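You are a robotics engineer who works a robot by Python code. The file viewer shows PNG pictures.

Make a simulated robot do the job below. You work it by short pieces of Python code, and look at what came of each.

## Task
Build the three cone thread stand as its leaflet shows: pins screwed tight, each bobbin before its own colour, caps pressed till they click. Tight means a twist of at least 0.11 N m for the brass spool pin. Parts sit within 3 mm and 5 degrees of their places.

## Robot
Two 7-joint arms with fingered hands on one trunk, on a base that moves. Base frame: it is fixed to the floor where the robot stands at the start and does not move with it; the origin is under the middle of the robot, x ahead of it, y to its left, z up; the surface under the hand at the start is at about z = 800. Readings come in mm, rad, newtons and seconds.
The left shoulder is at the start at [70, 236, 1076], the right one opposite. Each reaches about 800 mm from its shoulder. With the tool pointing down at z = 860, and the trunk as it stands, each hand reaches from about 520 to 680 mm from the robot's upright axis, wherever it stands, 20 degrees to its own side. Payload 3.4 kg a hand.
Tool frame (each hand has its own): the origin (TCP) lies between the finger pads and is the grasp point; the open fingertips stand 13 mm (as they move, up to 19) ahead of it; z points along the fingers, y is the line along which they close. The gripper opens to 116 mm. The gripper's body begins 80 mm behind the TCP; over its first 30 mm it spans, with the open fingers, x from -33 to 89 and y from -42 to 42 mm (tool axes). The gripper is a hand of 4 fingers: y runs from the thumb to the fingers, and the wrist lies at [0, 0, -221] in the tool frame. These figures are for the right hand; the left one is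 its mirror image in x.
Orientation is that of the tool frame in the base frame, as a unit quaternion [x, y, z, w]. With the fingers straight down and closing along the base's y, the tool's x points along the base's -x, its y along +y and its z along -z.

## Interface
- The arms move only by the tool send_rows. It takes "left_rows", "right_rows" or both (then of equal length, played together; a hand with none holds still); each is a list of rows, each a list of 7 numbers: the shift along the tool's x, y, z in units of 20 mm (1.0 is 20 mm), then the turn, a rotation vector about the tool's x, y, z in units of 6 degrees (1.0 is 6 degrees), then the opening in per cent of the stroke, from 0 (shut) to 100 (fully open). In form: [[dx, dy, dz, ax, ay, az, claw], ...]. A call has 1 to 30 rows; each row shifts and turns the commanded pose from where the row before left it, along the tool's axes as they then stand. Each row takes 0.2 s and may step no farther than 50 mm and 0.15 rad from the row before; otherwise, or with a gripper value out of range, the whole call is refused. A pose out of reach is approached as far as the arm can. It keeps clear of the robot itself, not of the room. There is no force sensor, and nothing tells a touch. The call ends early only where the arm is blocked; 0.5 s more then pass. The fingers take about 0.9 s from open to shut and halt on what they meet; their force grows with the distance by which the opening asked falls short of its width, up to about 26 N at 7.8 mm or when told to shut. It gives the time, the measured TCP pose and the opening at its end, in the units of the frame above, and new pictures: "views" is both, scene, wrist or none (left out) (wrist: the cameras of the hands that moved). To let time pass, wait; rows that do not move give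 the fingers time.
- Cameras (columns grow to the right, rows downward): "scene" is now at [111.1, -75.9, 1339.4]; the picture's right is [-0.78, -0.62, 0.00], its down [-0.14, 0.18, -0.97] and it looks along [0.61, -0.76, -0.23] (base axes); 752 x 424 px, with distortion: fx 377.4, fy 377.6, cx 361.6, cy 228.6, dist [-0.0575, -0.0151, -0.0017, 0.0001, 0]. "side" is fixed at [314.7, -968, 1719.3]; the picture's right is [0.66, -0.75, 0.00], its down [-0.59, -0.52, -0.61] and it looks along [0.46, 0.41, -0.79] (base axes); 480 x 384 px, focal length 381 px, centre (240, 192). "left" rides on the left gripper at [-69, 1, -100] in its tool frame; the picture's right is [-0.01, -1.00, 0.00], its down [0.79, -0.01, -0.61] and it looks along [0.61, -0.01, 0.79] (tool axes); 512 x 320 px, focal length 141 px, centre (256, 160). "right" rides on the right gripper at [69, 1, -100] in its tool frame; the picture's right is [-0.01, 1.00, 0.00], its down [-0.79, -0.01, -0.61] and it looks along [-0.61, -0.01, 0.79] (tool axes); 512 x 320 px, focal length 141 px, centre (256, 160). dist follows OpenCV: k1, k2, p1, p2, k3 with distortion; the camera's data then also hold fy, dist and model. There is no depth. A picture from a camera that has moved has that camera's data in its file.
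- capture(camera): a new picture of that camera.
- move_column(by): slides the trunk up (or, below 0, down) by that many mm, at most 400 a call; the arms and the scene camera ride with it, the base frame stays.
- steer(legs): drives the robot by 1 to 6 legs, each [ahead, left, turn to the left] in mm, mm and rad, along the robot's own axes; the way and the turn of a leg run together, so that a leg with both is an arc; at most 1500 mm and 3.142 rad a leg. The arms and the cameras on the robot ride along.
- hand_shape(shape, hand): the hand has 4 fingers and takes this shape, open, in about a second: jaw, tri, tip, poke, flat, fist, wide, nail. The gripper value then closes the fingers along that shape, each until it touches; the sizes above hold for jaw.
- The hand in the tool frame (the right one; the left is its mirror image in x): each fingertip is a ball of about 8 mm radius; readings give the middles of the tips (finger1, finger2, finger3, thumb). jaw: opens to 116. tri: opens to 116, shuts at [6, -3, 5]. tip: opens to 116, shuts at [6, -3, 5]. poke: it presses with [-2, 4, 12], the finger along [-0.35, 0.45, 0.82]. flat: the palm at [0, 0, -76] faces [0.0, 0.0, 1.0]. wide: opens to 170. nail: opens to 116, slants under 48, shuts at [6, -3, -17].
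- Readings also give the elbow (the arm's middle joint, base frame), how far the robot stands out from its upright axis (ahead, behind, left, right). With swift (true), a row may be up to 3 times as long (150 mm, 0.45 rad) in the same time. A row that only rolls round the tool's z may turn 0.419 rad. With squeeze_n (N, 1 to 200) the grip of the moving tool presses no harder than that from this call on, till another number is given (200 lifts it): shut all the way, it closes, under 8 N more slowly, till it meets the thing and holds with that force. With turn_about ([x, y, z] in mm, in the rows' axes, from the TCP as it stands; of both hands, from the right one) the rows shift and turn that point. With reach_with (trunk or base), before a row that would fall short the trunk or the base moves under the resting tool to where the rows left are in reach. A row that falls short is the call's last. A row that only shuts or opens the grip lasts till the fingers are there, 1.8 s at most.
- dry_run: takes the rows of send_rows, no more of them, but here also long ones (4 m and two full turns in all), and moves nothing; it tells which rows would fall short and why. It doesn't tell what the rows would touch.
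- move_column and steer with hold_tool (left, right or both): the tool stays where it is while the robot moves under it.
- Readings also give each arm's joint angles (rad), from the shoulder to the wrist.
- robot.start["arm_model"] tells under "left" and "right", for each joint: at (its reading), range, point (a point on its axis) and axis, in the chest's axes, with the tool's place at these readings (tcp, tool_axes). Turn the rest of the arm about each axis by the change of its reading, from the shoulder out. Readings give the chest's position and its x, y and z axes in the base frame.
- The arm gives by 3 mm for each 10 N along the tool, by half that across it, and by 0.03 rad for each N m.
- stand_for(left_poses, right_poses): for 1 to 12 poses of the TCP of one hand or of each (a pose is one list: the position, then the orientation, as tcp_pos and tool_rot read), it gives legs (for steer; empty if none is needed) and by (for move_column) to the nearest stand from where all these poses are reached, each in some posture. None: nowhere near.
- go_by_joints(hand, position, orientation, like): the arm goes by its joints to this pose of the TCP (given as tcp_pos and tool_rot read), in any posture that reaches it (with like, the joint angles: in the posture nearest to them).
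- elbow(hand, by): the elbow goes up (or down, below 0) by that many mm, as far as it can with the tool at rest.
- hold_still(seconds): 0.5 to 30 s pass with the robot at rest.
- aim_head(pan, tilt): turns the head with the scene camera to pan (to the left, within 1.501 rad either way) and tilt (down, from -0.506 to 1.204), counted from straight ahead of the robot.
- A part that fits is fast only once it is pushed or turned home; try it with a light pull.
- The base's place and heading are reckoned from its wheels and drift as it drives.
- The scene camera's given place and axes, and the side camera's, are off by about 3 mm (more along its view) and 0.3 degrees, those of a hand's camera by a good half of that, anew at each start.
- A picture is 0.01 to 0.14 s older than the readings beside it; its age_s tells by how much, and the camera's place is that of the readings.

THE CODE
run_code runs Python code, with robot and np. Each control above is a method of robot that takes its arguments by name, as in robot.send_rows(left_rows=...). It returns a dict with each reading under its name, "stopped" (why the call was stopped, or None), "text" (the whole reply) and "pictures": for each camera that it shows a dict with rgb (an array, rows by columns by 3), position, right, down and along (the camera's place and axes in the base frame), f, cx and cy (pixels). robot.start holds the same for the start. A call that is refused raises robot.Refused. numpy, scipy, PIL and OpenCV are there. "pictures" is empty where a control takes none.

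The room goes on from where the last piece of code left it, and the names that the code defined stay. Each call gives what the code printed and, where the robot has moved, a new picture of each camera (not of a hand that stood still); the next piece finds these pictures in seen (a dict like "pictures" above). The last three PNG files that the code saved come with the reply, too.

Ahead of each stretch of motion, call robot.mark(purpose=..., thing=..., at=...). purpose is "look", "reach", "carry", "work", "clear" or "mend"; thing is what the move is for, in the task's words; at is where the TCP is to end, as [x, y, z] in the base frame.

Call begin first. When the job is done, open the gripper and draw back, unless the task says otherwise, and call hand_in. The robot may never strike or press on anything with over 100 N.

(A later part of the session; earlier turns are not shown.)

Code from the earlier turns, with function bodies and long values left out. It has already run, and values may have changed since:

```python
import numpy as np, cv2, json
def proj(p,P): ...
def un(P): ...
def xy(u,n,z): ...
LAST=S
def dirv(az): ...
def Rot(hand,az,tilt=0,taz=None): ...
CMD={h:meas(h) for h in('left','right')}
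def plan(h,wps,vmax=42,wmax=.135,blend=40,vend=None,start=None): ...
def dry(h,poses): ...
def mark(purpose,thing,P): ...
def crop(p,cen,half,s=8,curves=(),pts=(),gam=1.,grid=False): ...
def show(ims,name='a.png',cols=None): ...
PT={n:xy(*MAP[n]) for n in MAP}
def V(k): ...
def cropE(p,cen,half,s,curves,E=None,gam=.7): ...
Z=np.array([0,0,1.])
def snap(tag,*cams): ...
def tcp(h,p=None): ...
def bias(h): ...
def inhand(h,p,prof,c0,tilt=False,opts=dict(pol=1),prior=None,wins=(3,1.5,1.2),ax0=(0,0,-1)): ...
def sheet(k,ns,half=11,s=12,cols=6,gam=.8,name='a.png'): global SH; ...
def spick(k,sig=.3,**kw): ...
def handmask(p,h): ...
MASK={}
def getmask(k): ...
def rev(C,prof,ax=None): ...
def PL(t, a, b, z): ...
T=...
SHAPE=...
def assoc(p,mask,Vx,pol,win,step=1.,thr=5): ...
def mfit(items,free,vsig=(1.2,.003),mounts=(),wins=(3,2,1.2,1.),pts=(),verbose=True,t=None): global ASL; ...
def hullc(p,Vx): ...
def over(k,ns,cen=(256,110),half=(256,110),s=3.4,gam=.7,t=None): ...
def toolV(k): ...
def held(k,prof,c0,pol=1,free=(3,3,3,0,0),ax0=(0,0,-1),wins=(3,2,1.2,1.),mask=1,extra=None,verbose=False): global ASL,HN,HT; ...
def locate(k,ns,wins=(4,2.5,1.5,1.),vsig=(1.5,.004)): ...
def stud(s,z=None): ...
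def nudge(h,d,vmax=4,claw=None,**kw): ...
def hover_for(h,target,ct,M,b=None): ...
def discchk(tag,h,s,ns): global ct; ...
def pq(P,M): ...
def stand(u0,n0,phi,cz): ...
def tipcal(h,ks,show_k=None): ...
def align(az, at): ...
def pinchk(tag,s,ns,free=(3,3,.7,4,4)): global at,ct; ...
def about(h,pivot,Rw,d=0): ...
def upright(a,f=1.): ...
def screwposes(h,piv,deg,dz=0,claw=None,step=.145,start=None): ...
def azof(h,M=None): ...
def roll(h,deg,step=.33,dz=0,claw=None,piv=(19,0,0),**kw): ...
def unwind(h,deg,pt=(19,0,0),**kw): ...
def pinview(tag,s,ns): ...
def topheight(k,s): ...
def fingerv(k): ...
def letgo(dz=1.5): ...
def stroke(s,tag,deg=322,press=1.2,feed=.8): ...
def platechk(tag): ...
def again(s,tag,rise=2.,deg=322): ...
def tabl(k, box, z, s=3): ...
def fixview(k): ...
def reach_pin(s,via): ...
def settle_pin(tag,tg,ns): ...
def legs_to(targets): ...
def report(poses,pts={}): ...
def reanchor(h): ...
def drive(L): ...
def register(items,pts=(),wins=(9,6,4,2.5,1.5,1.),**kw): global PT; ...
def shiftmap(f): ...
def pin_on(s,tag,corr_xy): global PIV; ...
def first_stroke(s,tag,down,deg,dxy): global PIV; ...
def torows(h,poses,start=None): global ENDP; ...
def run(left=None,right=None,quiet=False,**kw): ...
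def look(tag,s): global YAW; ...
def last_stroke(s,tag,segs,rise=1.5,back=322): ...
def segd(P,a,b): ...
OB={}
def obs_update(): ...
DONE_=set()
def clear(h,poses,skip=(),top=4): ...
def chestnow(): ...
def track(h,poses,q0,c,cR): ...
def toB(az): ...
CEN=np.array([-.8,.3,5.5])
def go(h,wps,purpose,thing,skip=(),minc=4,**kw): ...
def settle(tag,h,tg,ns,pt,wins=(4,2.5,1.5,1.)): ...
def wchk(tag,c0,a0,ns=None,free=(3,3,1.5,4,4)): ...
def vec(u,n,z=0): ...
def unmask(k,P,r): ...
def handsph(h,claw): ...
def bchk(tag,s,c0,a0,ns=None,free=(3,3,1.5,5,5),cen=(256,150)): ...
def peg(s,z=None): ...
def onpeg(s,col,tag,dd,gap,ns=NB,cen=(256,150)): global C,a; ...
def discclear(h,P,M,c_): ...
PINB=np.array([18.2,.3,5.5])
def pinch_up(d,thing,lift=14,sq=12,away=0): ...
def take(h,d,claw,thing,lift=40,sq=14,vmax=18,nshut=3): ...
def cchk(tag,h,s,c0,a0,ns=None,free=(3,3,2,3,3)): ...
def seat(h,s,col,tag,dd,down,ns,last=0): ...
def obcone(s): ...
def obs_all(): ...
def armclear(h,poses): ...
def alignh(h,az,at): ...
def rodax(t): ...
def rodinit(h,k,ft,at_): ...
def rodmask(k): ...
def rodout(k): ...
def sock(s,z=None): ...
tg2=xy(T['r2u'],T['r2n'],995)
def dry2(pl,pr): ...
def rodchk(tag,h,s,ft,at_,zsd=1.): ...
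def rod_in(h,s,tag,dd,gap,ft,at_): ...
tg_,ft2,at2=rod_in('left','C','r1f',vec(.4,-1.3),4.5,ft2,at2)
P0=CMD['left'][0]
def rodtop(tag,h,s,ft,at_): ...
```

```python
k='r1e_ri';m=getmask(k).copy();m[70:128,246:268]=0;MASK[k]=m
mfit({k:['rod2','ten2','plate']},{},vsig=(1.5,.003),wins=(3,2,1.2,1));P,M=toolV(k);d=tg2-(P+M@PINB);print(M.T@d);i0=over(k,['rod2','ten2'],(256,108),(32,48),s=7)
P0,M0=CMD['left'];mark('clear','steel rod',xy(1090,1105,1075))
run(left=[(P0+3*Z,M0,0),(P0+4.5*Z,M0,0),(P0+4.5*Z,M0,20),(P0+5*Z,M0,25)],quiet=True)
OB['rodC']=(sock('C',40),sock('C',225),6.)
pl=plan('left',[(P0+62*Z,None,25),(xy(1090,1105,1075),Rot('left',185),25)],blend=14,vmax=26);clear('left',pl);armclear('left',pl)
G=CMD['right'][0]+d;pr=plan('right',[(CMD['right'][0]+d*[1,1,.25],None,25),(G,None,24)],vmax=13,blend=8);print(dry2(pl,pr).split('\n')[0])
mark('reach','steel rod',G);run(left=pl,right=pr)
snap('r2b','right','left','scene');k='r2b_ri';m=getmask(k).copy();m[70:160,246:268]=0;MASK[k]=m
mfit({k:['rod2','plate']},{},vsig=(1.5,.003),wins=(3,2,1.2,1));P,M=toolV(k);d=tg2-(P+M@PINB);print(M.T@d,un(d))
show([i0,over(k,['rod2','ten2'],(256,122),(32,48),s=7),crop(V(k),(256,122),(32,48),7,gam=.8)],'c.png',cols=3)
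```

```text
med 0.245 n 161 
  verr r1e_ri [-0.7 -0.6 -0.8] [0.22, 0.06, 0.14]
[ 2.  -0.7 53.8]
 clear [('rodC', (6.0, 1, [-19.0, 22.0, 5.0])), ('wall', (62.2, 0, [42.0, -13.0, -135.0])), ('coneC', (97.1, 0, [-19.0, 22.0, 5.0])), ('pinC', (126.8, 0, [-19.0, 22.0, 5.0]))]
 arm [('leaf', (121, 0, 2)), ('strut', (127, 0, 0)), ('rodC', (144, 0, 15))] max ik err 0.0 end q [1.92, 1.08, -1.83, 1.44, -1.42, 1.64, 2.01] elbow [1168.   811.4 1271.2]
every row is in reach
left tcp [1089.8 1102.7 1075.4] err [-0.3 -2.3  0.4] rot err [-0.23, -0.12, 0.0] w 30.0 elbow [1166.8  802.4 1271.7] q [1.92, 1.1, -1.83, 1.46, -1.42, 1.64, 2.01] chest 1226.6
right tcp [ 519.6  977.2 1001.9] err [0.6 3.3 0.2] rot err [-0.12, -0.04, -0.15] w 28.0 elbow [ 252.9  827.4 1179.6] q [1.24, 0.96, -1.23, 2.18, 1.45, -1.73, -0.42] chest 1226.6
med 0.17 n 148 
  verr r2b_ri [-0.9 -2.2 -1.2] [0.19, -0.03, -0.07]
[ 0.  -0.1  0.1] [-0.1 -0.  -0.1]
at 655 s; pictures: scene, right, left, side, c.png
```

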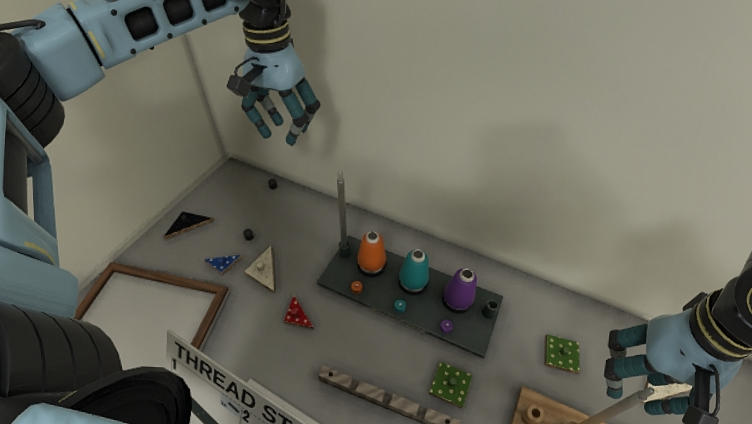

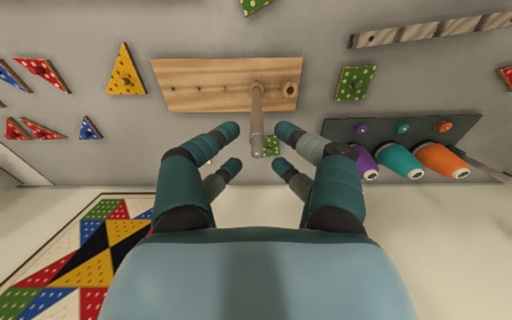

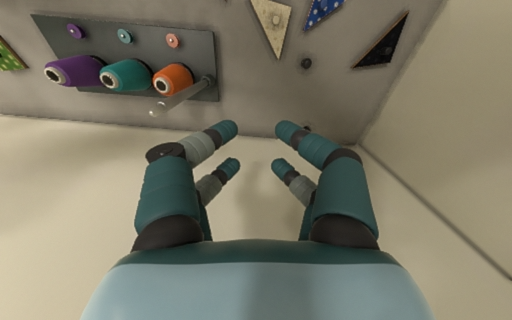

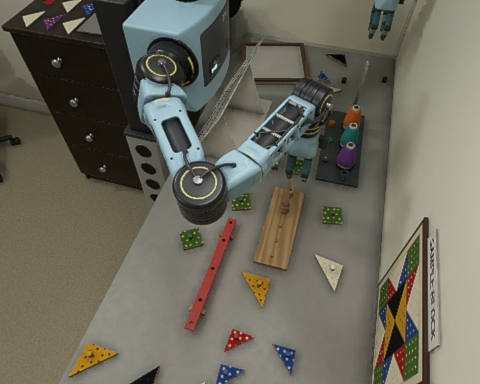

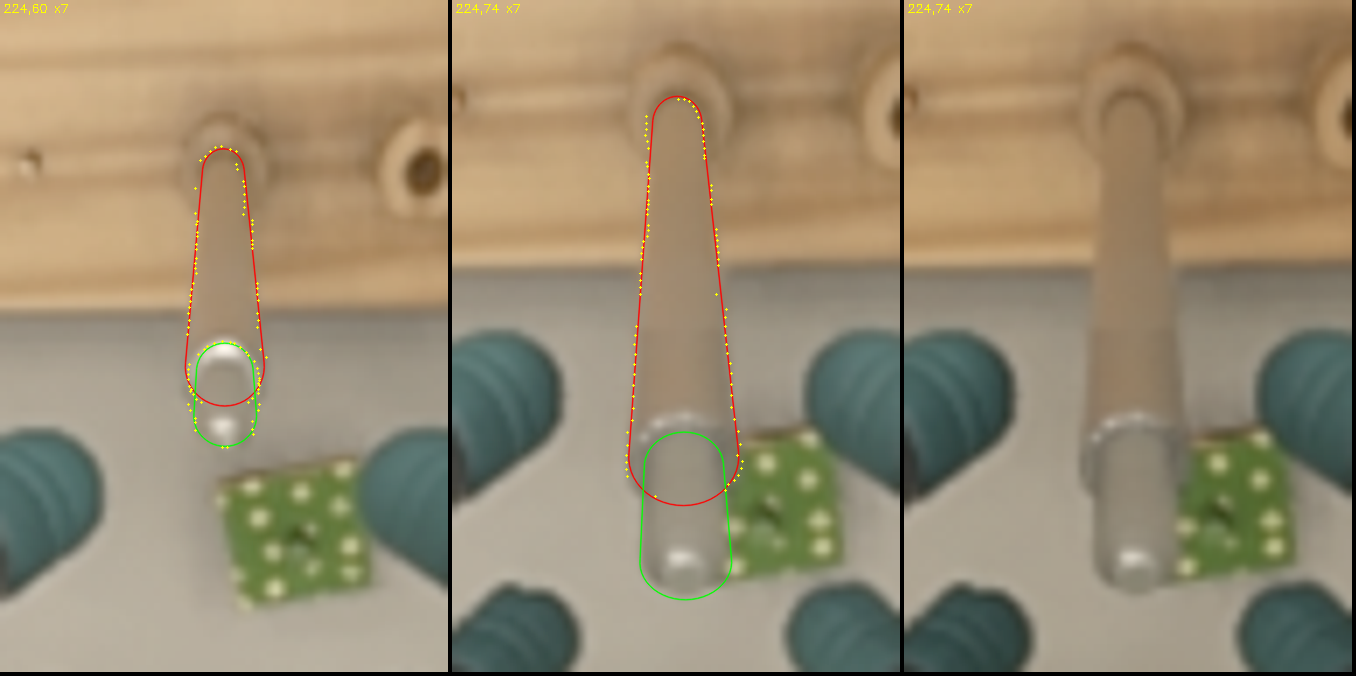

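```python
P0,M0=CMD['right'];P1=P0+M0@np.array([.3,-.2,0])
run(right=[(P1,M0,19),(P1,M0,0),(P1,M0,0)],squeeze_n=24);print(LAST['right_fingertips'])
mark('carry','steel rod',P1+52*Z)
run(right=plan('right',[(P1+52*Z,None,0)],vmax=10));print(LAST['right_fingertips'])
snap('r2d','right','scene');k='r2d_ri';rodmask(k);mfit({k:['plate']},{},vsig=(1.5,.003),wins=(3,2,1.2,1),verbose=False)
rodinit('right',k,np.array([18.5,0,187.3]),np.array([0,0,-1.]))
ms=np.zeros((424,752),np.uint8);ms[:400,640:]=1;MASK['r2d_sc']=ms
mfit({k:['plate','R','Rt'],'r2d_sc':['plate','R']},dict(Rfu=4,Rfn=4,Rfz=1.5,Ra=1.5,Rb=1.5),vsig=(1.5,.003),wins=(4,3,2,1.2,1,1))
ft,at_=rodout(k)
show([over(k,['R','Rt'],(256,122),(32,48),s=8),over('r2d_sc',['R','Rt'],(630,384),(60,40),s=8)],'c.png',cols=3)
```

```text
right tcp [ 519.5  977.2 1001.9] err [0.7 3.5 0.2] rot err [-0.12, -0.04, -0.14] w 10.6 elbow [ 252.9  827.4 1179.6] q [1.24, 0.96, -1.23, 2.18, 1.45, -1.73, -0.41] chest 1226.6
[[18.9, 17.2, 3.6], [-18.9, 5.8, 4.9], [-19.0, -6.3, 4.7], [19.4, -16.1, 4.3]]
right tcp [ 519.7  976.  1053.6] err [ 0.9  2.2 -0.1] rot err [-0.13, -0.1, -0.1] w 7.7 elbow [ 256.7  833.1 1196.8] q [1.33, 0.94, -1.15, 2.17, 1.57, -1.83, -0.39] chest 1226.6
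[[18.6, 9.9, 2.8], [-19.1, 3.7, 3.9], [-19.2, -6.3, 4.1], [19.2, -10.3, 3.0]]
med 0.138 n 389 Rfu=516.02±0.55 Rfn=957.07±0.59 Rfz=865.10±1.00 Ra=0.82±0.11 Rb=-0.04±0.17
  verr r2d_ri [-0.7 -1.6 -1.2] [0.12, 0.16, 0.0]
  verr r2d_sc [ 0.1  0.1 -0. ] [-0.13, -0.02, 0.02]
foot [516.  957.1 865.1] tool [ 16.8  -2.9 187.2] axis [0.1 0.9] world tilt 0.82 -0.04 at tips [17.  -0.1  6. ]
at 659 s; pictures: scene, right, side, c.png
```

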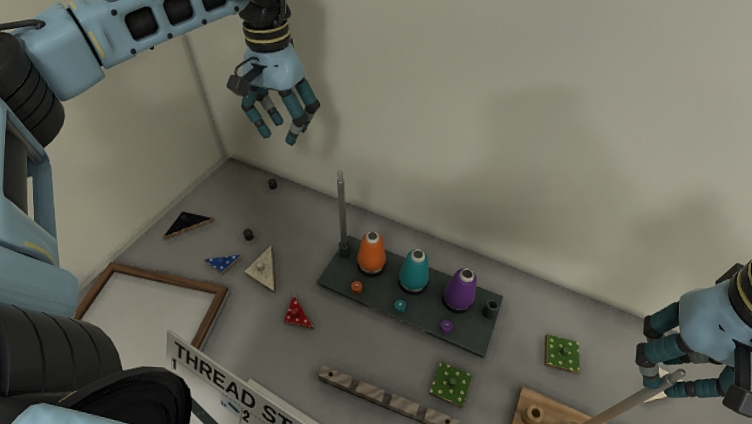

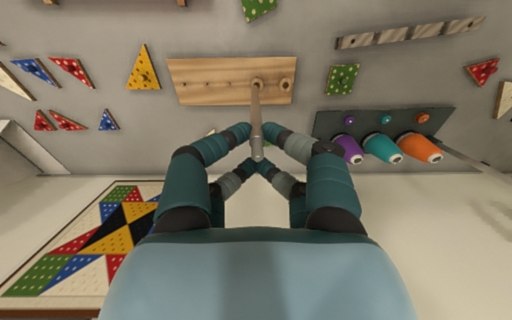

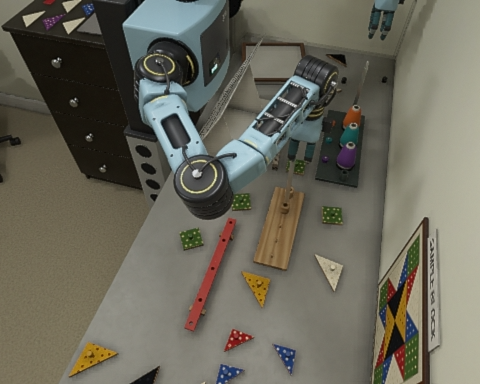

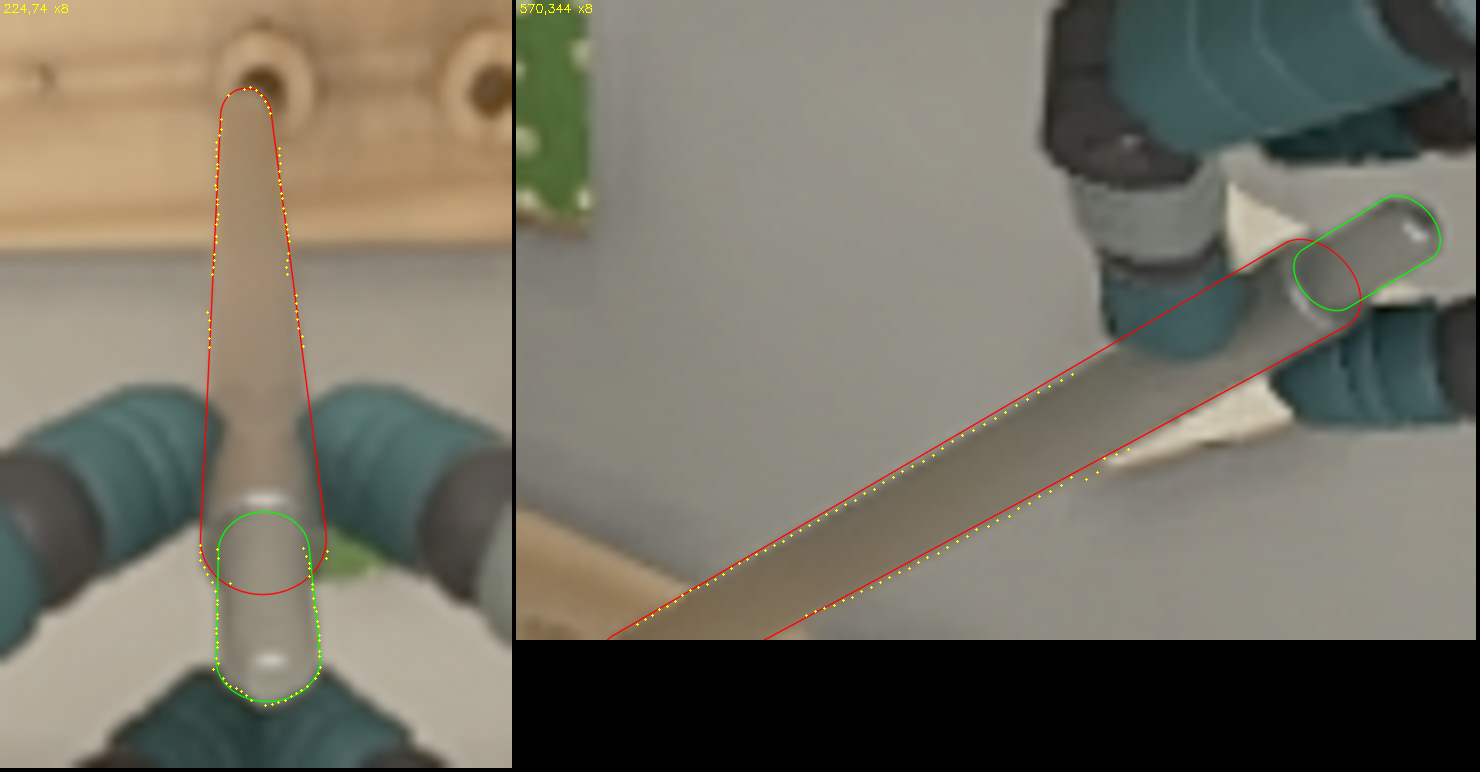

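```python
DONE_.add('rod2');OB.pop('rod2',None)
M=alignh('right',180,at_);G=sock('A')+6*Z-M@ft+vec(.6,.6,.5);P0=CMD['right'][0]
go('right',[(P0+vec(25,25,10),None,0),(G+vec(-20,-20,16),M,0),(G+13*Z,M,0),(G,None,0)],'carry','steel rod',blend=20,vmax=26)
snap('r2e','right','scene');ft2,at2=rodchk('r2e','right','A',ft,at_)
```

```text
12 rows
 clear [('wall', (58.6, 11, [-42.0, 13.0, -135.0])), ('coneA', (126.9, 11, [19.0, 8.0, 5.0])), ('pinA', (156.6, 11, [19.0, 8.0, 5.0])), ('leaf', (163.2, 0, [74.0, 9.0, -105.0]))]
 arm [('leaf', (136, 11, 3)), ('leaf2', (223, 11, 1)), ('coneA', (303, 11, 14))] max ik err 0.0 end q [1.47, 0.16, -1.31, 1.19, 1.4, -1.75, -0.58] elbow [ 449.2  932.6 1207. ]
every row is in reach
right tcp [ 686.7 1120.5 1038.2] err [-0.   0.3  0.8] rot err [0.11, 0.0, -0.09] w 7.6 elbow [ 445.5  930.5 1216.5] q [1.54, 0.17, -1.39, 1.19, 1.48, -1.71, -0.57] chest 1221.4
med 0.182 n 537 Rfu=686.24±0.20 Rfn=1102.54±0.39 Rfz=849.70±0.63 Ra=0.40±0.09 Rb=0.16±0.19
  verr r2e_ri [ 1.1 -0.8 -1.3] [0.04, 0.08, -0.05]
  verr r2e_sc [-0.1  0.8 -1.4] [-0.12, -0.02, -0.01]
foot [ 686.2 1102.5  849.7] tool [ 16.5  -3.7 187.2] axis [0.  1.1] world tilt 0.4 0.16 at tips [16.5 -0.2  6. ]
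to go [-0.  0. -6.]
at 662 s; pictures: scene, right, side, c.png
```

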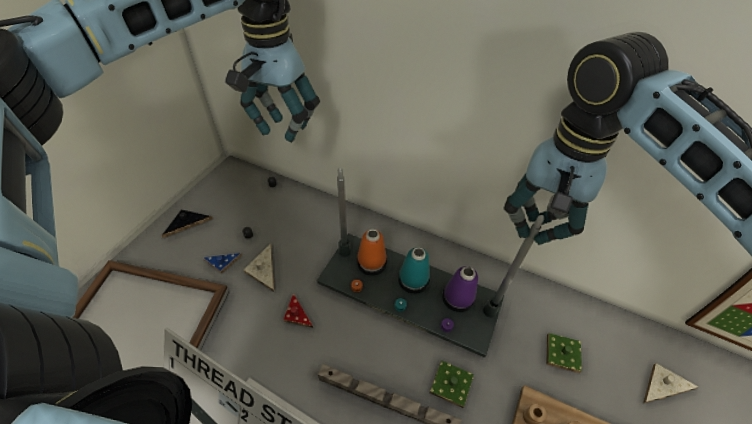

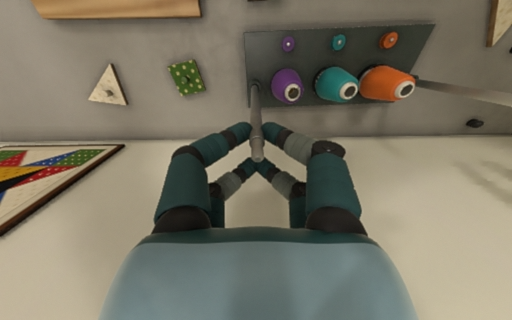

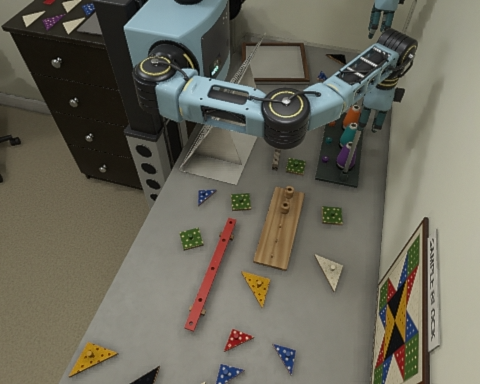

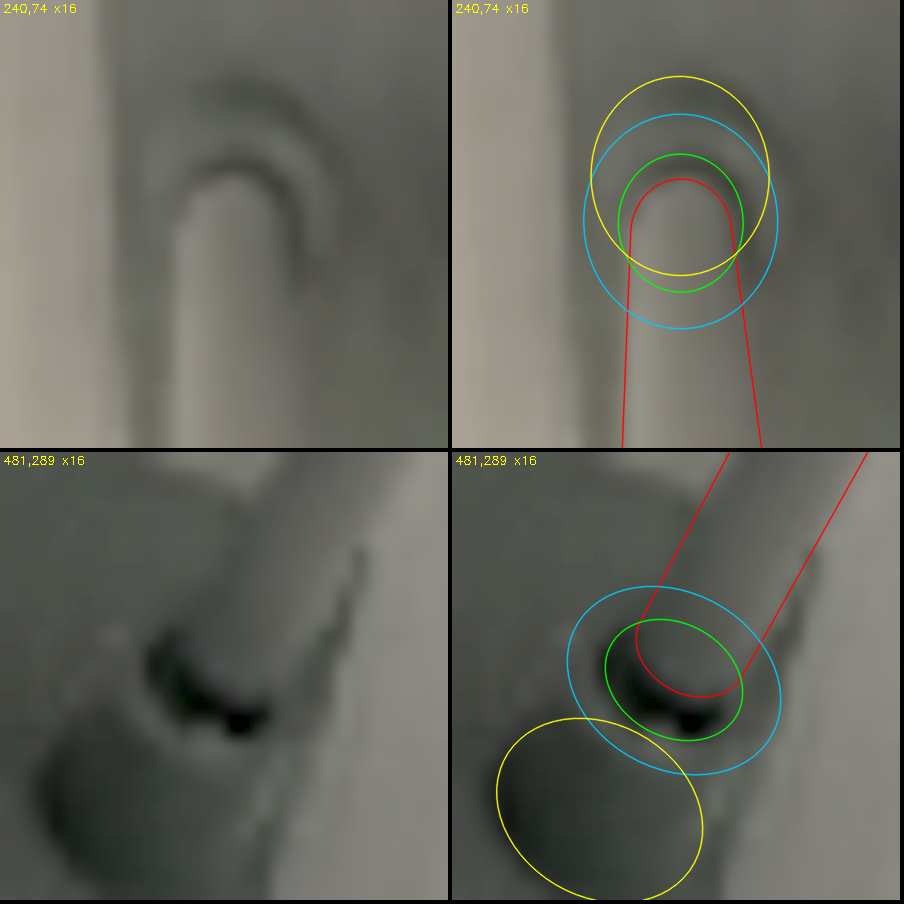

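```python
tg_,ft3,at3=rod_in('right','A','r2f',vec(.7,.1),6.,ft2,at2)
if tg_[2]>-26:
    P0=CMD['right'][0];tp=rodax(T)[0]+rodax(T)[1]*200;e=un(sock('A',230)-tp);print('top off',e)
    run(right=plan('right',[(P0+vec(e[0]*.7,e[1]*.7,-5),None,0),(P0+vec(e[0]*.7,e[1]*.7,tg_[2]-3.5),None,0)],vmax=6,blend=2))
    rodtop('r2g','right','A',ft2,at2)
```

```text
right tcp [ 688.6 1122.2 1023.3] err [ 1.   1.8 -1.1] rot err [0.25, -0.05, -0.15] w 7.6 elbow [ 443.1  928.  1211. ] q [1.52, 0.17, -1.4, 1.19, 1.47, -1.69, -0.57] chest 1221.4
med 0.183 n 544 Rfu=686.93±0.20 Rfn=1104.17±0.42 Rfz=836.31±0.74 Ra=0.20±0.09 Rb=-0.02±0.19
  verr r2f_ri [-0.8 -1.3  0.1] [0.1, 0.03, -0.09]
  verr r2f_sc [ 0.4  0.6 -1.1] [-0.14, 0.01, 0.01]
foot [ 686.9 1104.2  836.3] tool [ 16.   -2.8 187.1] axis [0.2 0.8] world tilt 0.2 -0.02 at tips [16.5 -0.2  6. ]
to go [-0.7 -1.6  7.4]
z err change -1.8505446341581546 [ -0.7  -1.6 -22.6]
top off [-1.4 -1.5 -5. ]
right tcp [ 687.9 1120.7 1000.4] err [1.3 1.3 2. ] rot err [0.22, 0.07, -0.03] w 7.1 elbow [ 442.2  929.6 1199.3] q [1.47, 0.17, -1.42, 1.2, 1.44, -1.65, -0.57] chest 1221.5
foot by tool [ 686.  1101.9  813.1] to floor [0.2 0.7 0.6] tool z - cmd 1.795856184452532
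at 666 s; pictures: scene, right, side, c.png
```

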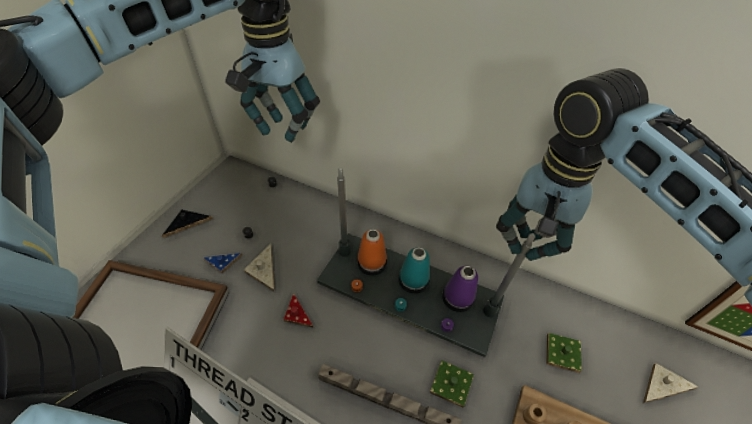

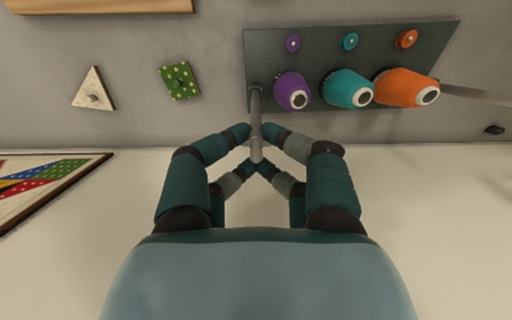

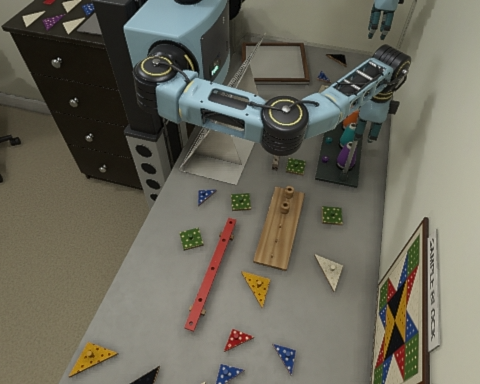

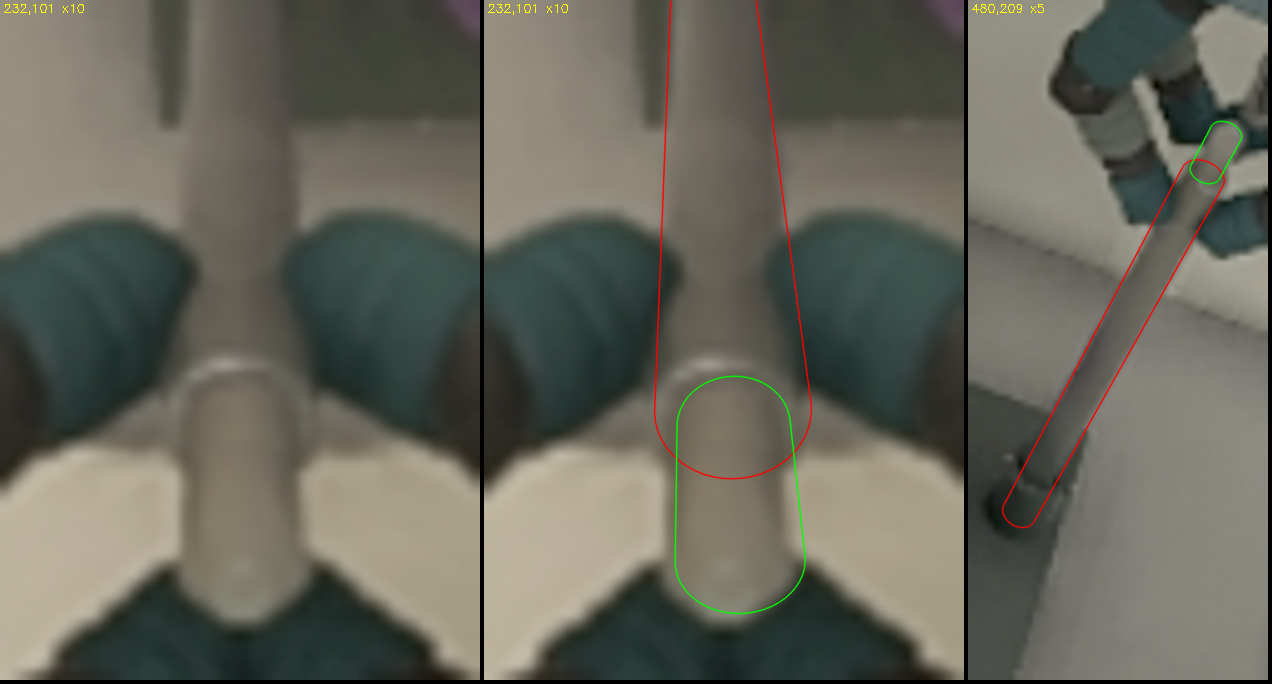

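```python
b1,b5=un(PT['bar1']),un(PT['bar5'])
T.update(Bu=(b1[0]+b5[0])/2,Bn=(b1[1]+b5[1])/2,Bz=819.5,Byaw=np.degrees(np.arctan2(b1[1]-b5[1],b1[0]-b5[0])),Bp=0.,Br=0.,BL=162.,BW=14.,BT=8.,Be=4.6,Bi=5.5,Bs=147.85,Bsi=87.8)
def barF(t):
    Rm=np.stack([dirv(90),dirv(0),Z],1);y,p_,r_=np.radians([t['Byaw'],t['Bp'],t['Br']])
    ex=np.array([np.cos(y)*np.cos(p_),np.sin(y)*np.cos(p_),np.sin(p_)]);ey=np.array([-np.sin(y),np.cos(y),0.]);ez=np.cross(ex,ey);ey,ez=ey*np.cos(r_)+ez*np.sin(r_),ez*np.cos(r_)-ey*np.sin(r_)
    return xy(t['Bu'],t['Bn'],t['Bz']),Rm@np.stack([ex,ey,ez],1)
def BPt(t,a,b,z): c,E=barF(t);return c+E@np.array([a,b,z],float)
SHAPE['bar']=(lambda t:np.array([BPt(t,sa*t['BL'],sb*t['BW'],-z*t['BT']) for sa in(1,-1) for sb in(1,-1) for z in(0,1)]),(-1,1,.5))
HOL={1:('Bs',1,'Be'),2:('Bsi',1,'Bi'),3:('Bsi',0,'Bi'),4:('Bsi',-1,'Bi'),5:('Bs',-1,'Be')}
for i,(ks_,sg,kr_) in HOL.items(): SHAPE[f'bh{i}']=(lambda t,ks_=ks_,sg=sg,kr_=kr_:rev(BPt(t,sg*t[ks_],0,0),[(t[kr_],0)],barF(t)[1][:,2]),(1,-.3,-.3))
BH=[f'bh{i}' for i in HOL];BS=['bar']+BH
mfit({'r1a_le':BS+['plate','rod2'],'r1b_le':BS+['plate','rod2'],'f0_sc':BS+['rod2'],'f0_ri':BS},dict(Bu=3,Bn=3,Bz=1.5,Byaw=1,BL=4,BW=3,BT=3,Be=1.5,Bi=1.5,Bs=1,Bsi=1),vsig=(1.3,.003),wins=(4,3,2,1.2,1))
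show([over('r1b_le',BS,(75,42),(80,45),s=8),over('f0_sc',BS,(372,280),(55,75),s=5)],'c.png',cols=2)
```

```text
med 0.111 n 1226 Bu=285.56±0.69 Bn=818.34±0.40 Bz=819.01±0.82 Byaw=1.07±0.06 BL=161.30±0.44 BW=11.54±0.08 BT=6.17±0.50 Be=4.30±0.10 Bi=4.33±0.07 Bs=147.61±0.36 Bsi=87.79±0.24
  verr r1a_le [ 1.1 -1.2  0. ] [0.13, -0.0, -0.04]
  verr r1b_le [-0.2 -1.3 -0.7] [-0.03, 0.02, -0.1]
  verr f0_sc [ 1.  -0.2 -0. ] [0.09, -0.02, 0.05]
  verr f0_ri [ 1.1 -1.  -0.4] [0.13, -0.04, -0.09]
at 666 s; pictures: c.png
```

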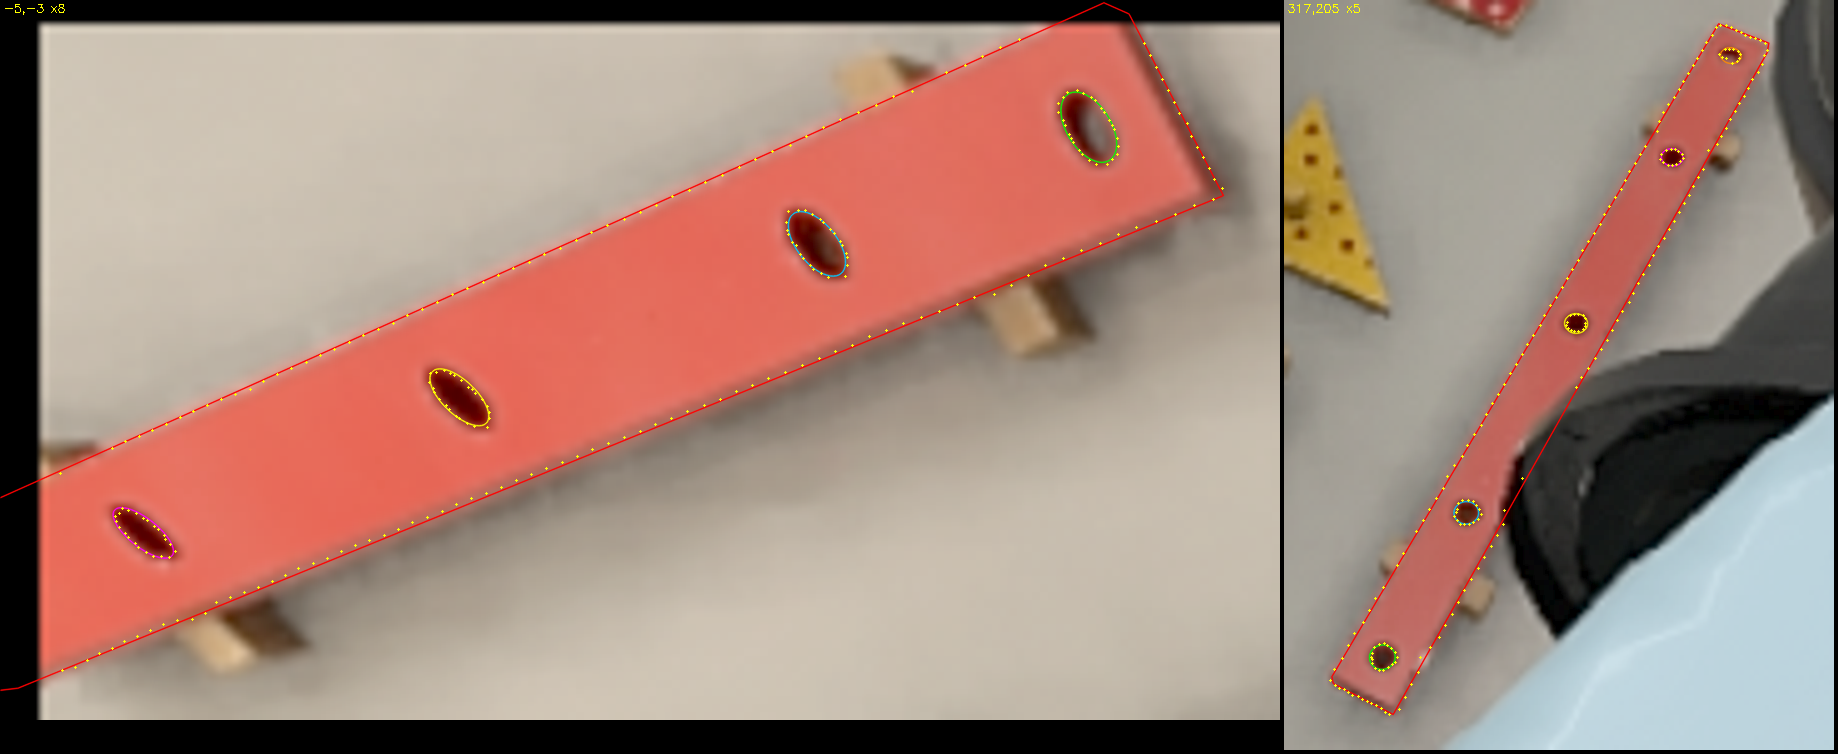

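```python
P0,M0=CMD['right'];mark('clear','steel rod',P0+55*Z)
run(right=[(P0+1.5*Z,M0,0),(P0+2*Z,M0,20),(P0+2*Z,M0,25)],quiet=True)
snap('r2h','right','scene','left')
OB['rodA']=(sock('A',40),sock('A',225),6.)
M=Rot('right',90-T['Byaw']);OFF=25.;tg=BPt(T,-OFF,0,-3.4);G=tg-M@CEN+vec(.6,1.2)
wp=[(P0+60*Z,None,25),(xy(480,980,1040),Rot('right',130),32),(G+vec(10,10,90),M,38),(G+35*Z,None,38)]
ps=plan('right',wp+[(G,None,36)],blend=14);clear('right',ps);armclear('right',ps);print(dry('right',ps))
Mp=Rot('right',90-T['pyaw']);Gp=PL(T,-OFF,0,0)+(1011+3-T['zt'])*Z-Mp@CEN
ps2=plan('right',[(G+200*Z,M,0),(Gp+50*Z,Mp,0),(Gp,Mp,0)],start=(G,M,0));print(dry('right',ps[::3]+[ps[-1]]+ps2[::2]+[ps2[-1]]));armclear('right',ps+ps2)
```

```text
clear [('rodA', (8.2, 0, [19.0, -22.0, 5.0])), ('wall', (59.4, 0, [-42.0, -13.0, -135.0])), ('coneA', (103.4, 0, [19.0, 22.0, 5.0])), ('pinA', (133.4, 0, [19.0, 22.0, 5.0]))]
 arm [('leaf', (134, 0, 3)), ('rodA', (150, 0, 14)), ('leaf2', (219, 0, 1))] max ik err 0.0 end q [1.08, 1.89, -1.85, 2.18, 1.22, -0.87, 0.4] elbow [ 203.1  598.6 1244.8]
every row is in reach
right fingertips at the last pose, as now bent (base frame): [[608.0, -646.0, 816.0], [573.0, -662.0, 816.0], [555.0, -620.0, 816.0], [589.0, -606.0, 816.0]]
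every row is in reach
right fingertips at the last pose, as now bent (base frame): [[1224.0, -670.0, 1014.0], [1190.0, -687.0, 1014.0], [1170.0, -646.0, 1014.0], [1203.0, -631.0, 1014.0]]
 arm [('leaf', (111, 41, 3)), ('rodA', (150, 0, 14)), ('leaf2', (211, 41, 2))] max ik err 0.0 end q [1.53, -0.27, -1.4, 0.77, 1.42, -1.66, 0.99] elbow [ 567.6  915.8 1216.9]
at 668 s; pictures: scene, right, side
```

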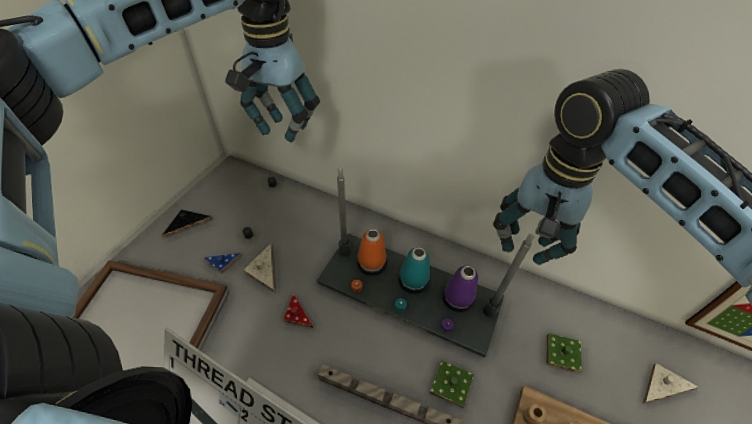

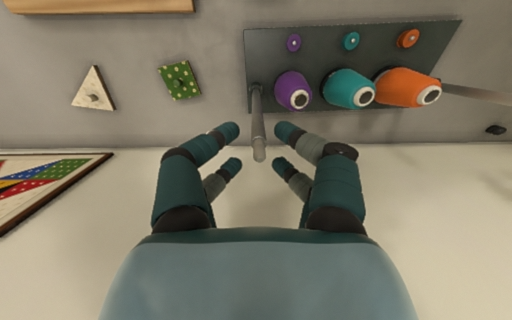

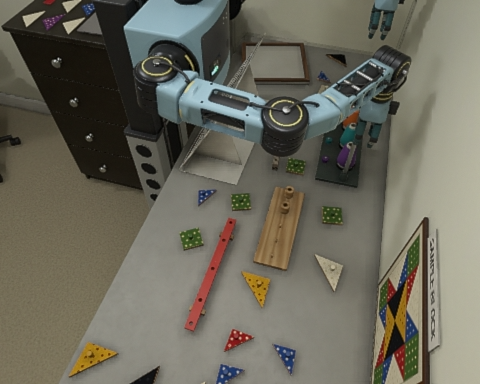

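```python
for s in 'AC':
    T['q'+s+'u']=0.;T['q'+s+'n']=0.
    def qa(t,s=s):
        A=PL(t,(1 if s=='C' else -1)*t['ku'],0,t['pH']);a=Z*217+vec(t['q'+s+'u'],t['q'+s+'n']);return A-vec(t['q'+s+'u'],t['q'+s+'n'])*.07,a/np.linalg.norm(a)
    SHAPE['Q'+s]=(lambda t,qa=qa:rev(qa(t)[0],[(t['rR'],36),(t['rR'],t['RL'])],qa(t)[1]),None)
    SHAPE['Qt'+s]=(lambda t,qa=qa:rev(qa(t)[0],[(t['rr'],t['RL']+2),(t['rr'],t['RL']+t['TL']-1.5),(t['rr']-1.5,t['RL']+t['TL'])],qa(t)[1]),None)
    globals()['qa'+s]=qa
def tip(s,t=None):
    t=t or T;A,a=globals()['qa'+s](t);return A+a*(t['RL']+t['TL'])
QS=['QA','QtA','QC','QtC'];NP=['plate','pegA','pegB','pegC']
m=getmask('r2h_ri').copy();m[70:165,246:272]=0;MASK['r2h_ri']=m;unmask('r2h_le',tip('C'),14)
mfit({'r2h_ri':NP+QS,'r2h_le':NP+['QC','QtC'],'r2h_sc':['plate']+QS},dict(qAu=4,qAn=4,qCu=4,qCn=4,RL=1.5,TL=1.5,rr=.2),vsig=(1.5,.003),wins=(5,3,2,1.2,1))
print(un(tip('A')),un(tip('C')),np.linalg.norm(tip('A')-tip('C')))
show([over('r2h_ri',QS,(258,140),(22,28),9),over('r2h_le',QS,proj(V('r2h_le'),tip('C')-12*Z).ravel(),(22,28),9),over('r2h_sc',QS,proj(V('r2h_sc'),tip('A')-15*Z).ravel(),(16,21),12),over('r2h_sc',QS,proj(V('r2h_sc'),tip('C')-15*Z).ravel(),(16,21),12)],'b.png',cols=4)
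go('right',wp,'reach','red bar',blend=14,minc=3)
snap('B0','right');k='B0_ri';mfit({k:BS},dict(Bu=1.5,Bn=1.5,Byaw=.3,BW=.3,BT=.7,Be=.2,Bi=.2),vsig=(1.,.002),wins=(4,2.5,1.5,1));P,M=toolV(k)
tg=BPt(T,-OFF,0,-3.4);d=tg-(P+M@CEN);print(M.T@d,'bar axis in tool',np.degrees(M.T@barF(T)[1][:,0]).round(2))
show([over(k,BS,(256,120),(120,120),s=4)],'c.png')
```

```text
Traceback (most recent call last):
  File "code177", line 11, in <module>
    m=getmask('r2h_ri').copy();m[70:165,246:272]=0;MASK['r2h_ri']=m;unmask('r2h_le',tip('C'),14)
      ~~~~~~~^^^^^^^^^^
  File "code26", line 16, in getmask
    p,cam,_=VW[k];MASK[k]=handmask(p,cam) if cam in('left','right') and 'state' in p else np.zeros(p['rgb'].shape[:2],np.uint8)
                          ~~~~~~~~^^^^^^^
  File "code26", line 3, in handmask
    st=p['state'];P,M=tcp(h,p);mk_=np.zeros(p['rgb'].shape[:2],np.uint8);mk_[222:,:]=0
                      ~~~^^^^^
  File "code23", line 9, in tcp
    return np.array(p['position'])-M@OFF[h],M
                                     ~~~^^^
TypeError: 'float' object is not subscriptable
at 668 s; pictures: none, as the robot has not moved
```

```python
import linecache
BOFF=25.
OFF={'left':np.array([-68.7,.6,-100.1]),'right':np.array([69.,1.,-100.2])}
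import ast,types,dis
asg=set()
for n_ in range(84,179):
    try: tr_=ast.parse(''.join(linecache.getlines(f'code{n_}')))
    except Exception: continue
    def walk(nodes):
        for nd in nodes:
            if isinstance(nd,ast.FunctionDef): asg.add(nd.name);continue
            if isinstance(nd,(ast.Lambda,ast.ListComp,ast.DictComp,ast.GeneratorExp)): continue
            if isinstance(nd,ast.Name) and isinstance(nd.ctx,ast.Store): asg.add(nd.id)
            walk(ast.iter_child_nodes(nd))
    walk(tr_.body)
def gl_(co):
    s_={i.argval for i in dis.get_instructions(co) if i.opname=='LOAD_GLOBAL'}
    for c_ in co.co_consts:
        if isinstance(c_,types.CodeType): s_|=gl_(c_)
    return s_
for nm,fn_ in list(globals().items()):
    if isinstance(fn_,types.FunctionType) and fn_.__code__.co_filename.startswith('code') and int(fn_.__code__.co_filename[4:])<84:
        bad=gl_(fn_.__code__)&asg
        if bad: print(nm,bad)
m=getmask('r2h_ri').copy();m[70:165,246:272]=0;MASK['r2h_ri']=m;unmask('r2h_le',tip('C'),14)
mfit({'r2h_ri':NP+QS,'r2h_le':NP+['QC','QtC'],'r2h_sc':['plate']+QS},dict(qAu=4,qAn=4,qCu=4,qCn=4,RL=1.5,TL=1.5,rr=.2),vsig=(1.5,.003),wins=(5,3,2,1.2,1))
print(un(tip('A')),un(tip('C')),np.linalg.norm(tip('A')-tip('C')))
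show([over('r2h_ri',QS,(258,140),(22,28),9),over('r2h_le',QS,proj(V('r2h_le'),tip('C')-12*Z).ravel(),(22,28),9),over('r2h_sc',QS,proj(V('r2h_sc'),tip('A')-15*Z).ravel(),(16,21),12),over('r2h_sc',QS,proj(V('r2h_sc'),tip('C')-15*Z).ravel(),(16,21),12)],'b.png',cols=4)
```

```text
res {'OB'}
add {'OB'}
bundle {'STAND'}
snap {'STAND'}
tcp {'OFF'}
discchk {'ct'}
pinchk {'at', 'ct'}
look {'NS'}
shiftmap {'MOVABLE'}
pin_on {'C'}
med 0.195 n 1093 qAu=0.92±0.29 qAn=-0.07±0.54 qCu=0.18±0.40 qCn=-0.54±0.40 RL=195.53±0.51 TL=21.79±0.31 rr=4.21±0.06
  verr r2h_ri [-1.4 -1.4  1.6] [0.12, 0.0, -0.08]
  verr r2h_le [-2.7 -0.  -1.6] [-0.12, 0.15, -0.2]
  verr r2h_sc [-0.5  0.9  0.6] [-0.06, 0.02, -0.02]
[ 687.1 1102.5 1031. ] [ 982.  1094.9 1031. ] 295.016431325125
at 668 s; pictures: b.png
```

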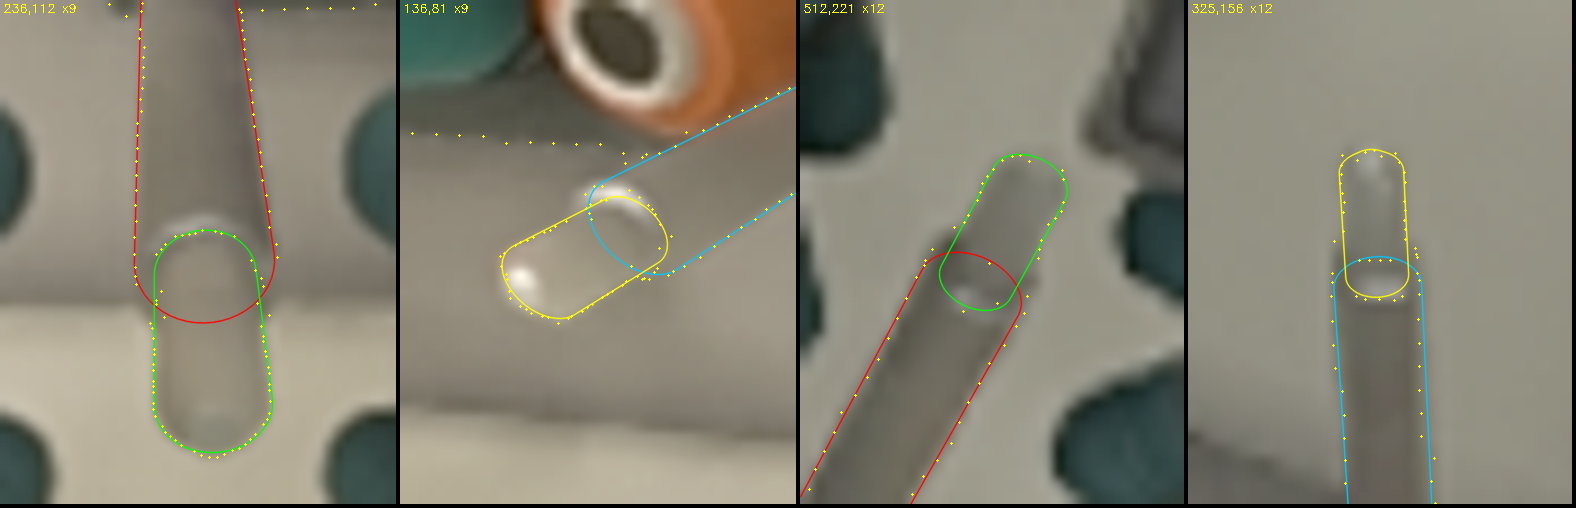

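```python
go('right',wp,'reach','red bar',blend=14,minc=3)
snap('B0','right');k='B0_ri';mfit({k:BS},dict(Bu=1.5,Bn=1.5,Byaw=.3,BW=.3,BT=.7,Be=.2,Bi=.2),vsig=(1.,.002),wins=(4,2.5,1.5,1));P,M=toolV(k)
tg=BPt(T,-BOFF,0,-3.4);d=tg-(P+M@CEN);print(M.T@d,'bar axis in tool',np.degrees(M.T@barF(T)[1][:,0]).round(2))
show([over(k,BS,(256,120),(120,120),s=4)],'c.png')
```

```text
19 rows
 clear [('rodA', (8.2, 0, [19.0, -22.0, 5.0])), ('wall', (59.4, 0, [-42.0, -13.0, -135.0])), ('coneA', (102.6, 0, [19.0, 22.0, 5.0])), ('pinA', (132.6, 0, [19.0, 22.0, 5.0]))]
 arm [('leaf', (134, 0, 3)), ('rodA', (149, 0, 14)), ('leaf2', (219, 0, 1))] max ik err 0.0 end q [1.1, 1.99, -1.77, 2.26, 1.29, -0.97, 0.34] elbow [ 210.   577.4 1256.2]
every row is in reach
right tcp [262.9 821.4 855.6] err [ 0.9  2.7 -0.5] rot err [0.3, -0.03, -0.19] w 42.0 elbow [ 203.3  583.6 1260.5] q [1.05, 1.97, -1.72, 2.26, 1.29, -0.97, 0.37] chest 1221.3
med 0.111 n 264 Bu=285.64±0.86 Bn=818.98±0.86 Byaw=1.04±0.11 BW=11.81±0.06 BT=6.17±0.70 Be=4.24±0.19 Bi=4.48±0.11
  verr B0_ri [-0.  -0.3 -0.4] [-0.0, 0.03, -0.01]
[-1.3 -2.6 34.1] bar axis in tool [57.3  0.2 -0.1]
at 673 s; pictures: scene, right, side, c.png
```

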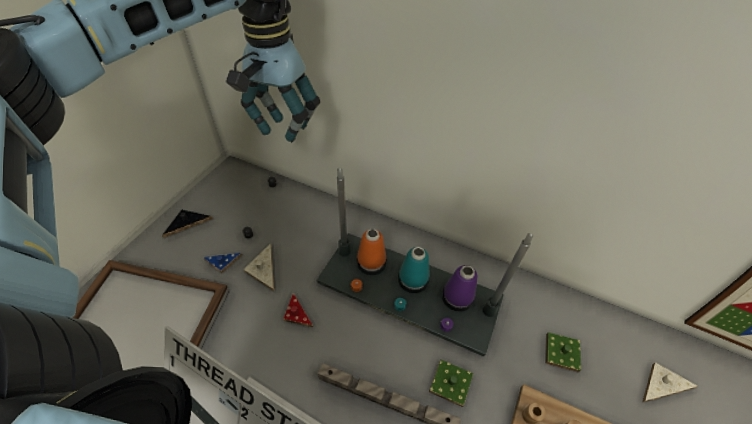

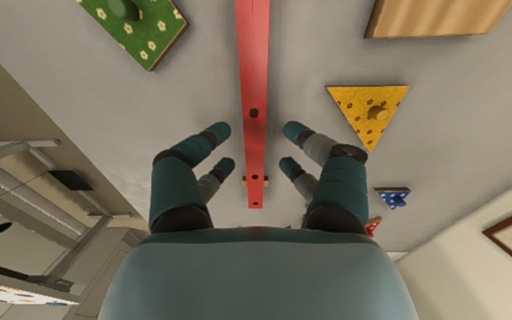

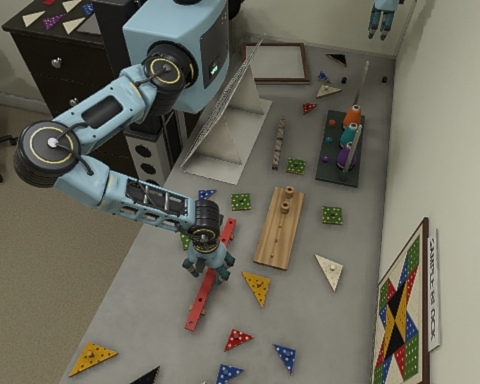

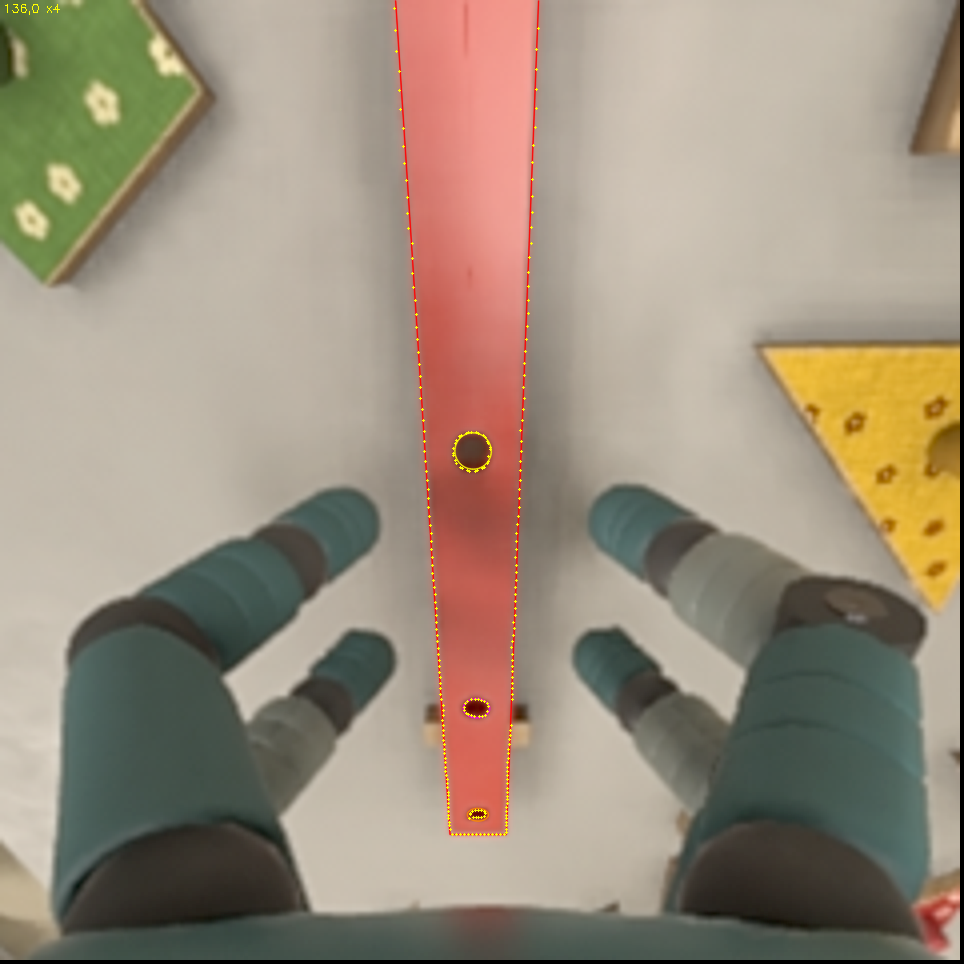

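```python
G=CMD['right'][0]+d-.3*Z;mark('reach','red bar',G)
run(right=plan('right',[(CMD['right'][0]+d*[1,1,.3],None,36),(G,None,30)],vmax=13,blend=8))
snap('B1','right');k='B1_ri';mfit({k:BS},{},vsig=(1.5,.002),wins=(3,2,1.2,1));P,M=toolV(k)
d=tg-(P+M@CEN);print(M.T@d,'bar axis in tool',np.degrees(M.T@barF(T)[1][:,0]).round(2),LAST['right_fingertips'])
show([over(k,BS,(256,130),(80,105),s=4)],'c.png')
```

```text
right tcp [261.6 817.2 822.2] err [0.9 1.3 0.5] rot err [0.28, -0.11, -0.18] w 34.2 elbow [ 196.3  600.8 1250.6] q [1.01, 1.9, -1.79, 2.2, 1.22, -0.87, 0.42] chest 1221.3
med 0.195 n 267 
  verr B1_ri [ 0.  -0.5 -0.5] [-0.0, 0.02, -0.06]
[-0.   1.7  0.6] bar axis in tool [57.3  0.1 -0.2] [[18.8, 25.2, 5.5], [-18.8, 25.1, 3.8], [-19.3, -24.6, 4.0], [17.4, -26.6, 5.1]]
at 675 s; pictures: scene, right, side, c.png
```

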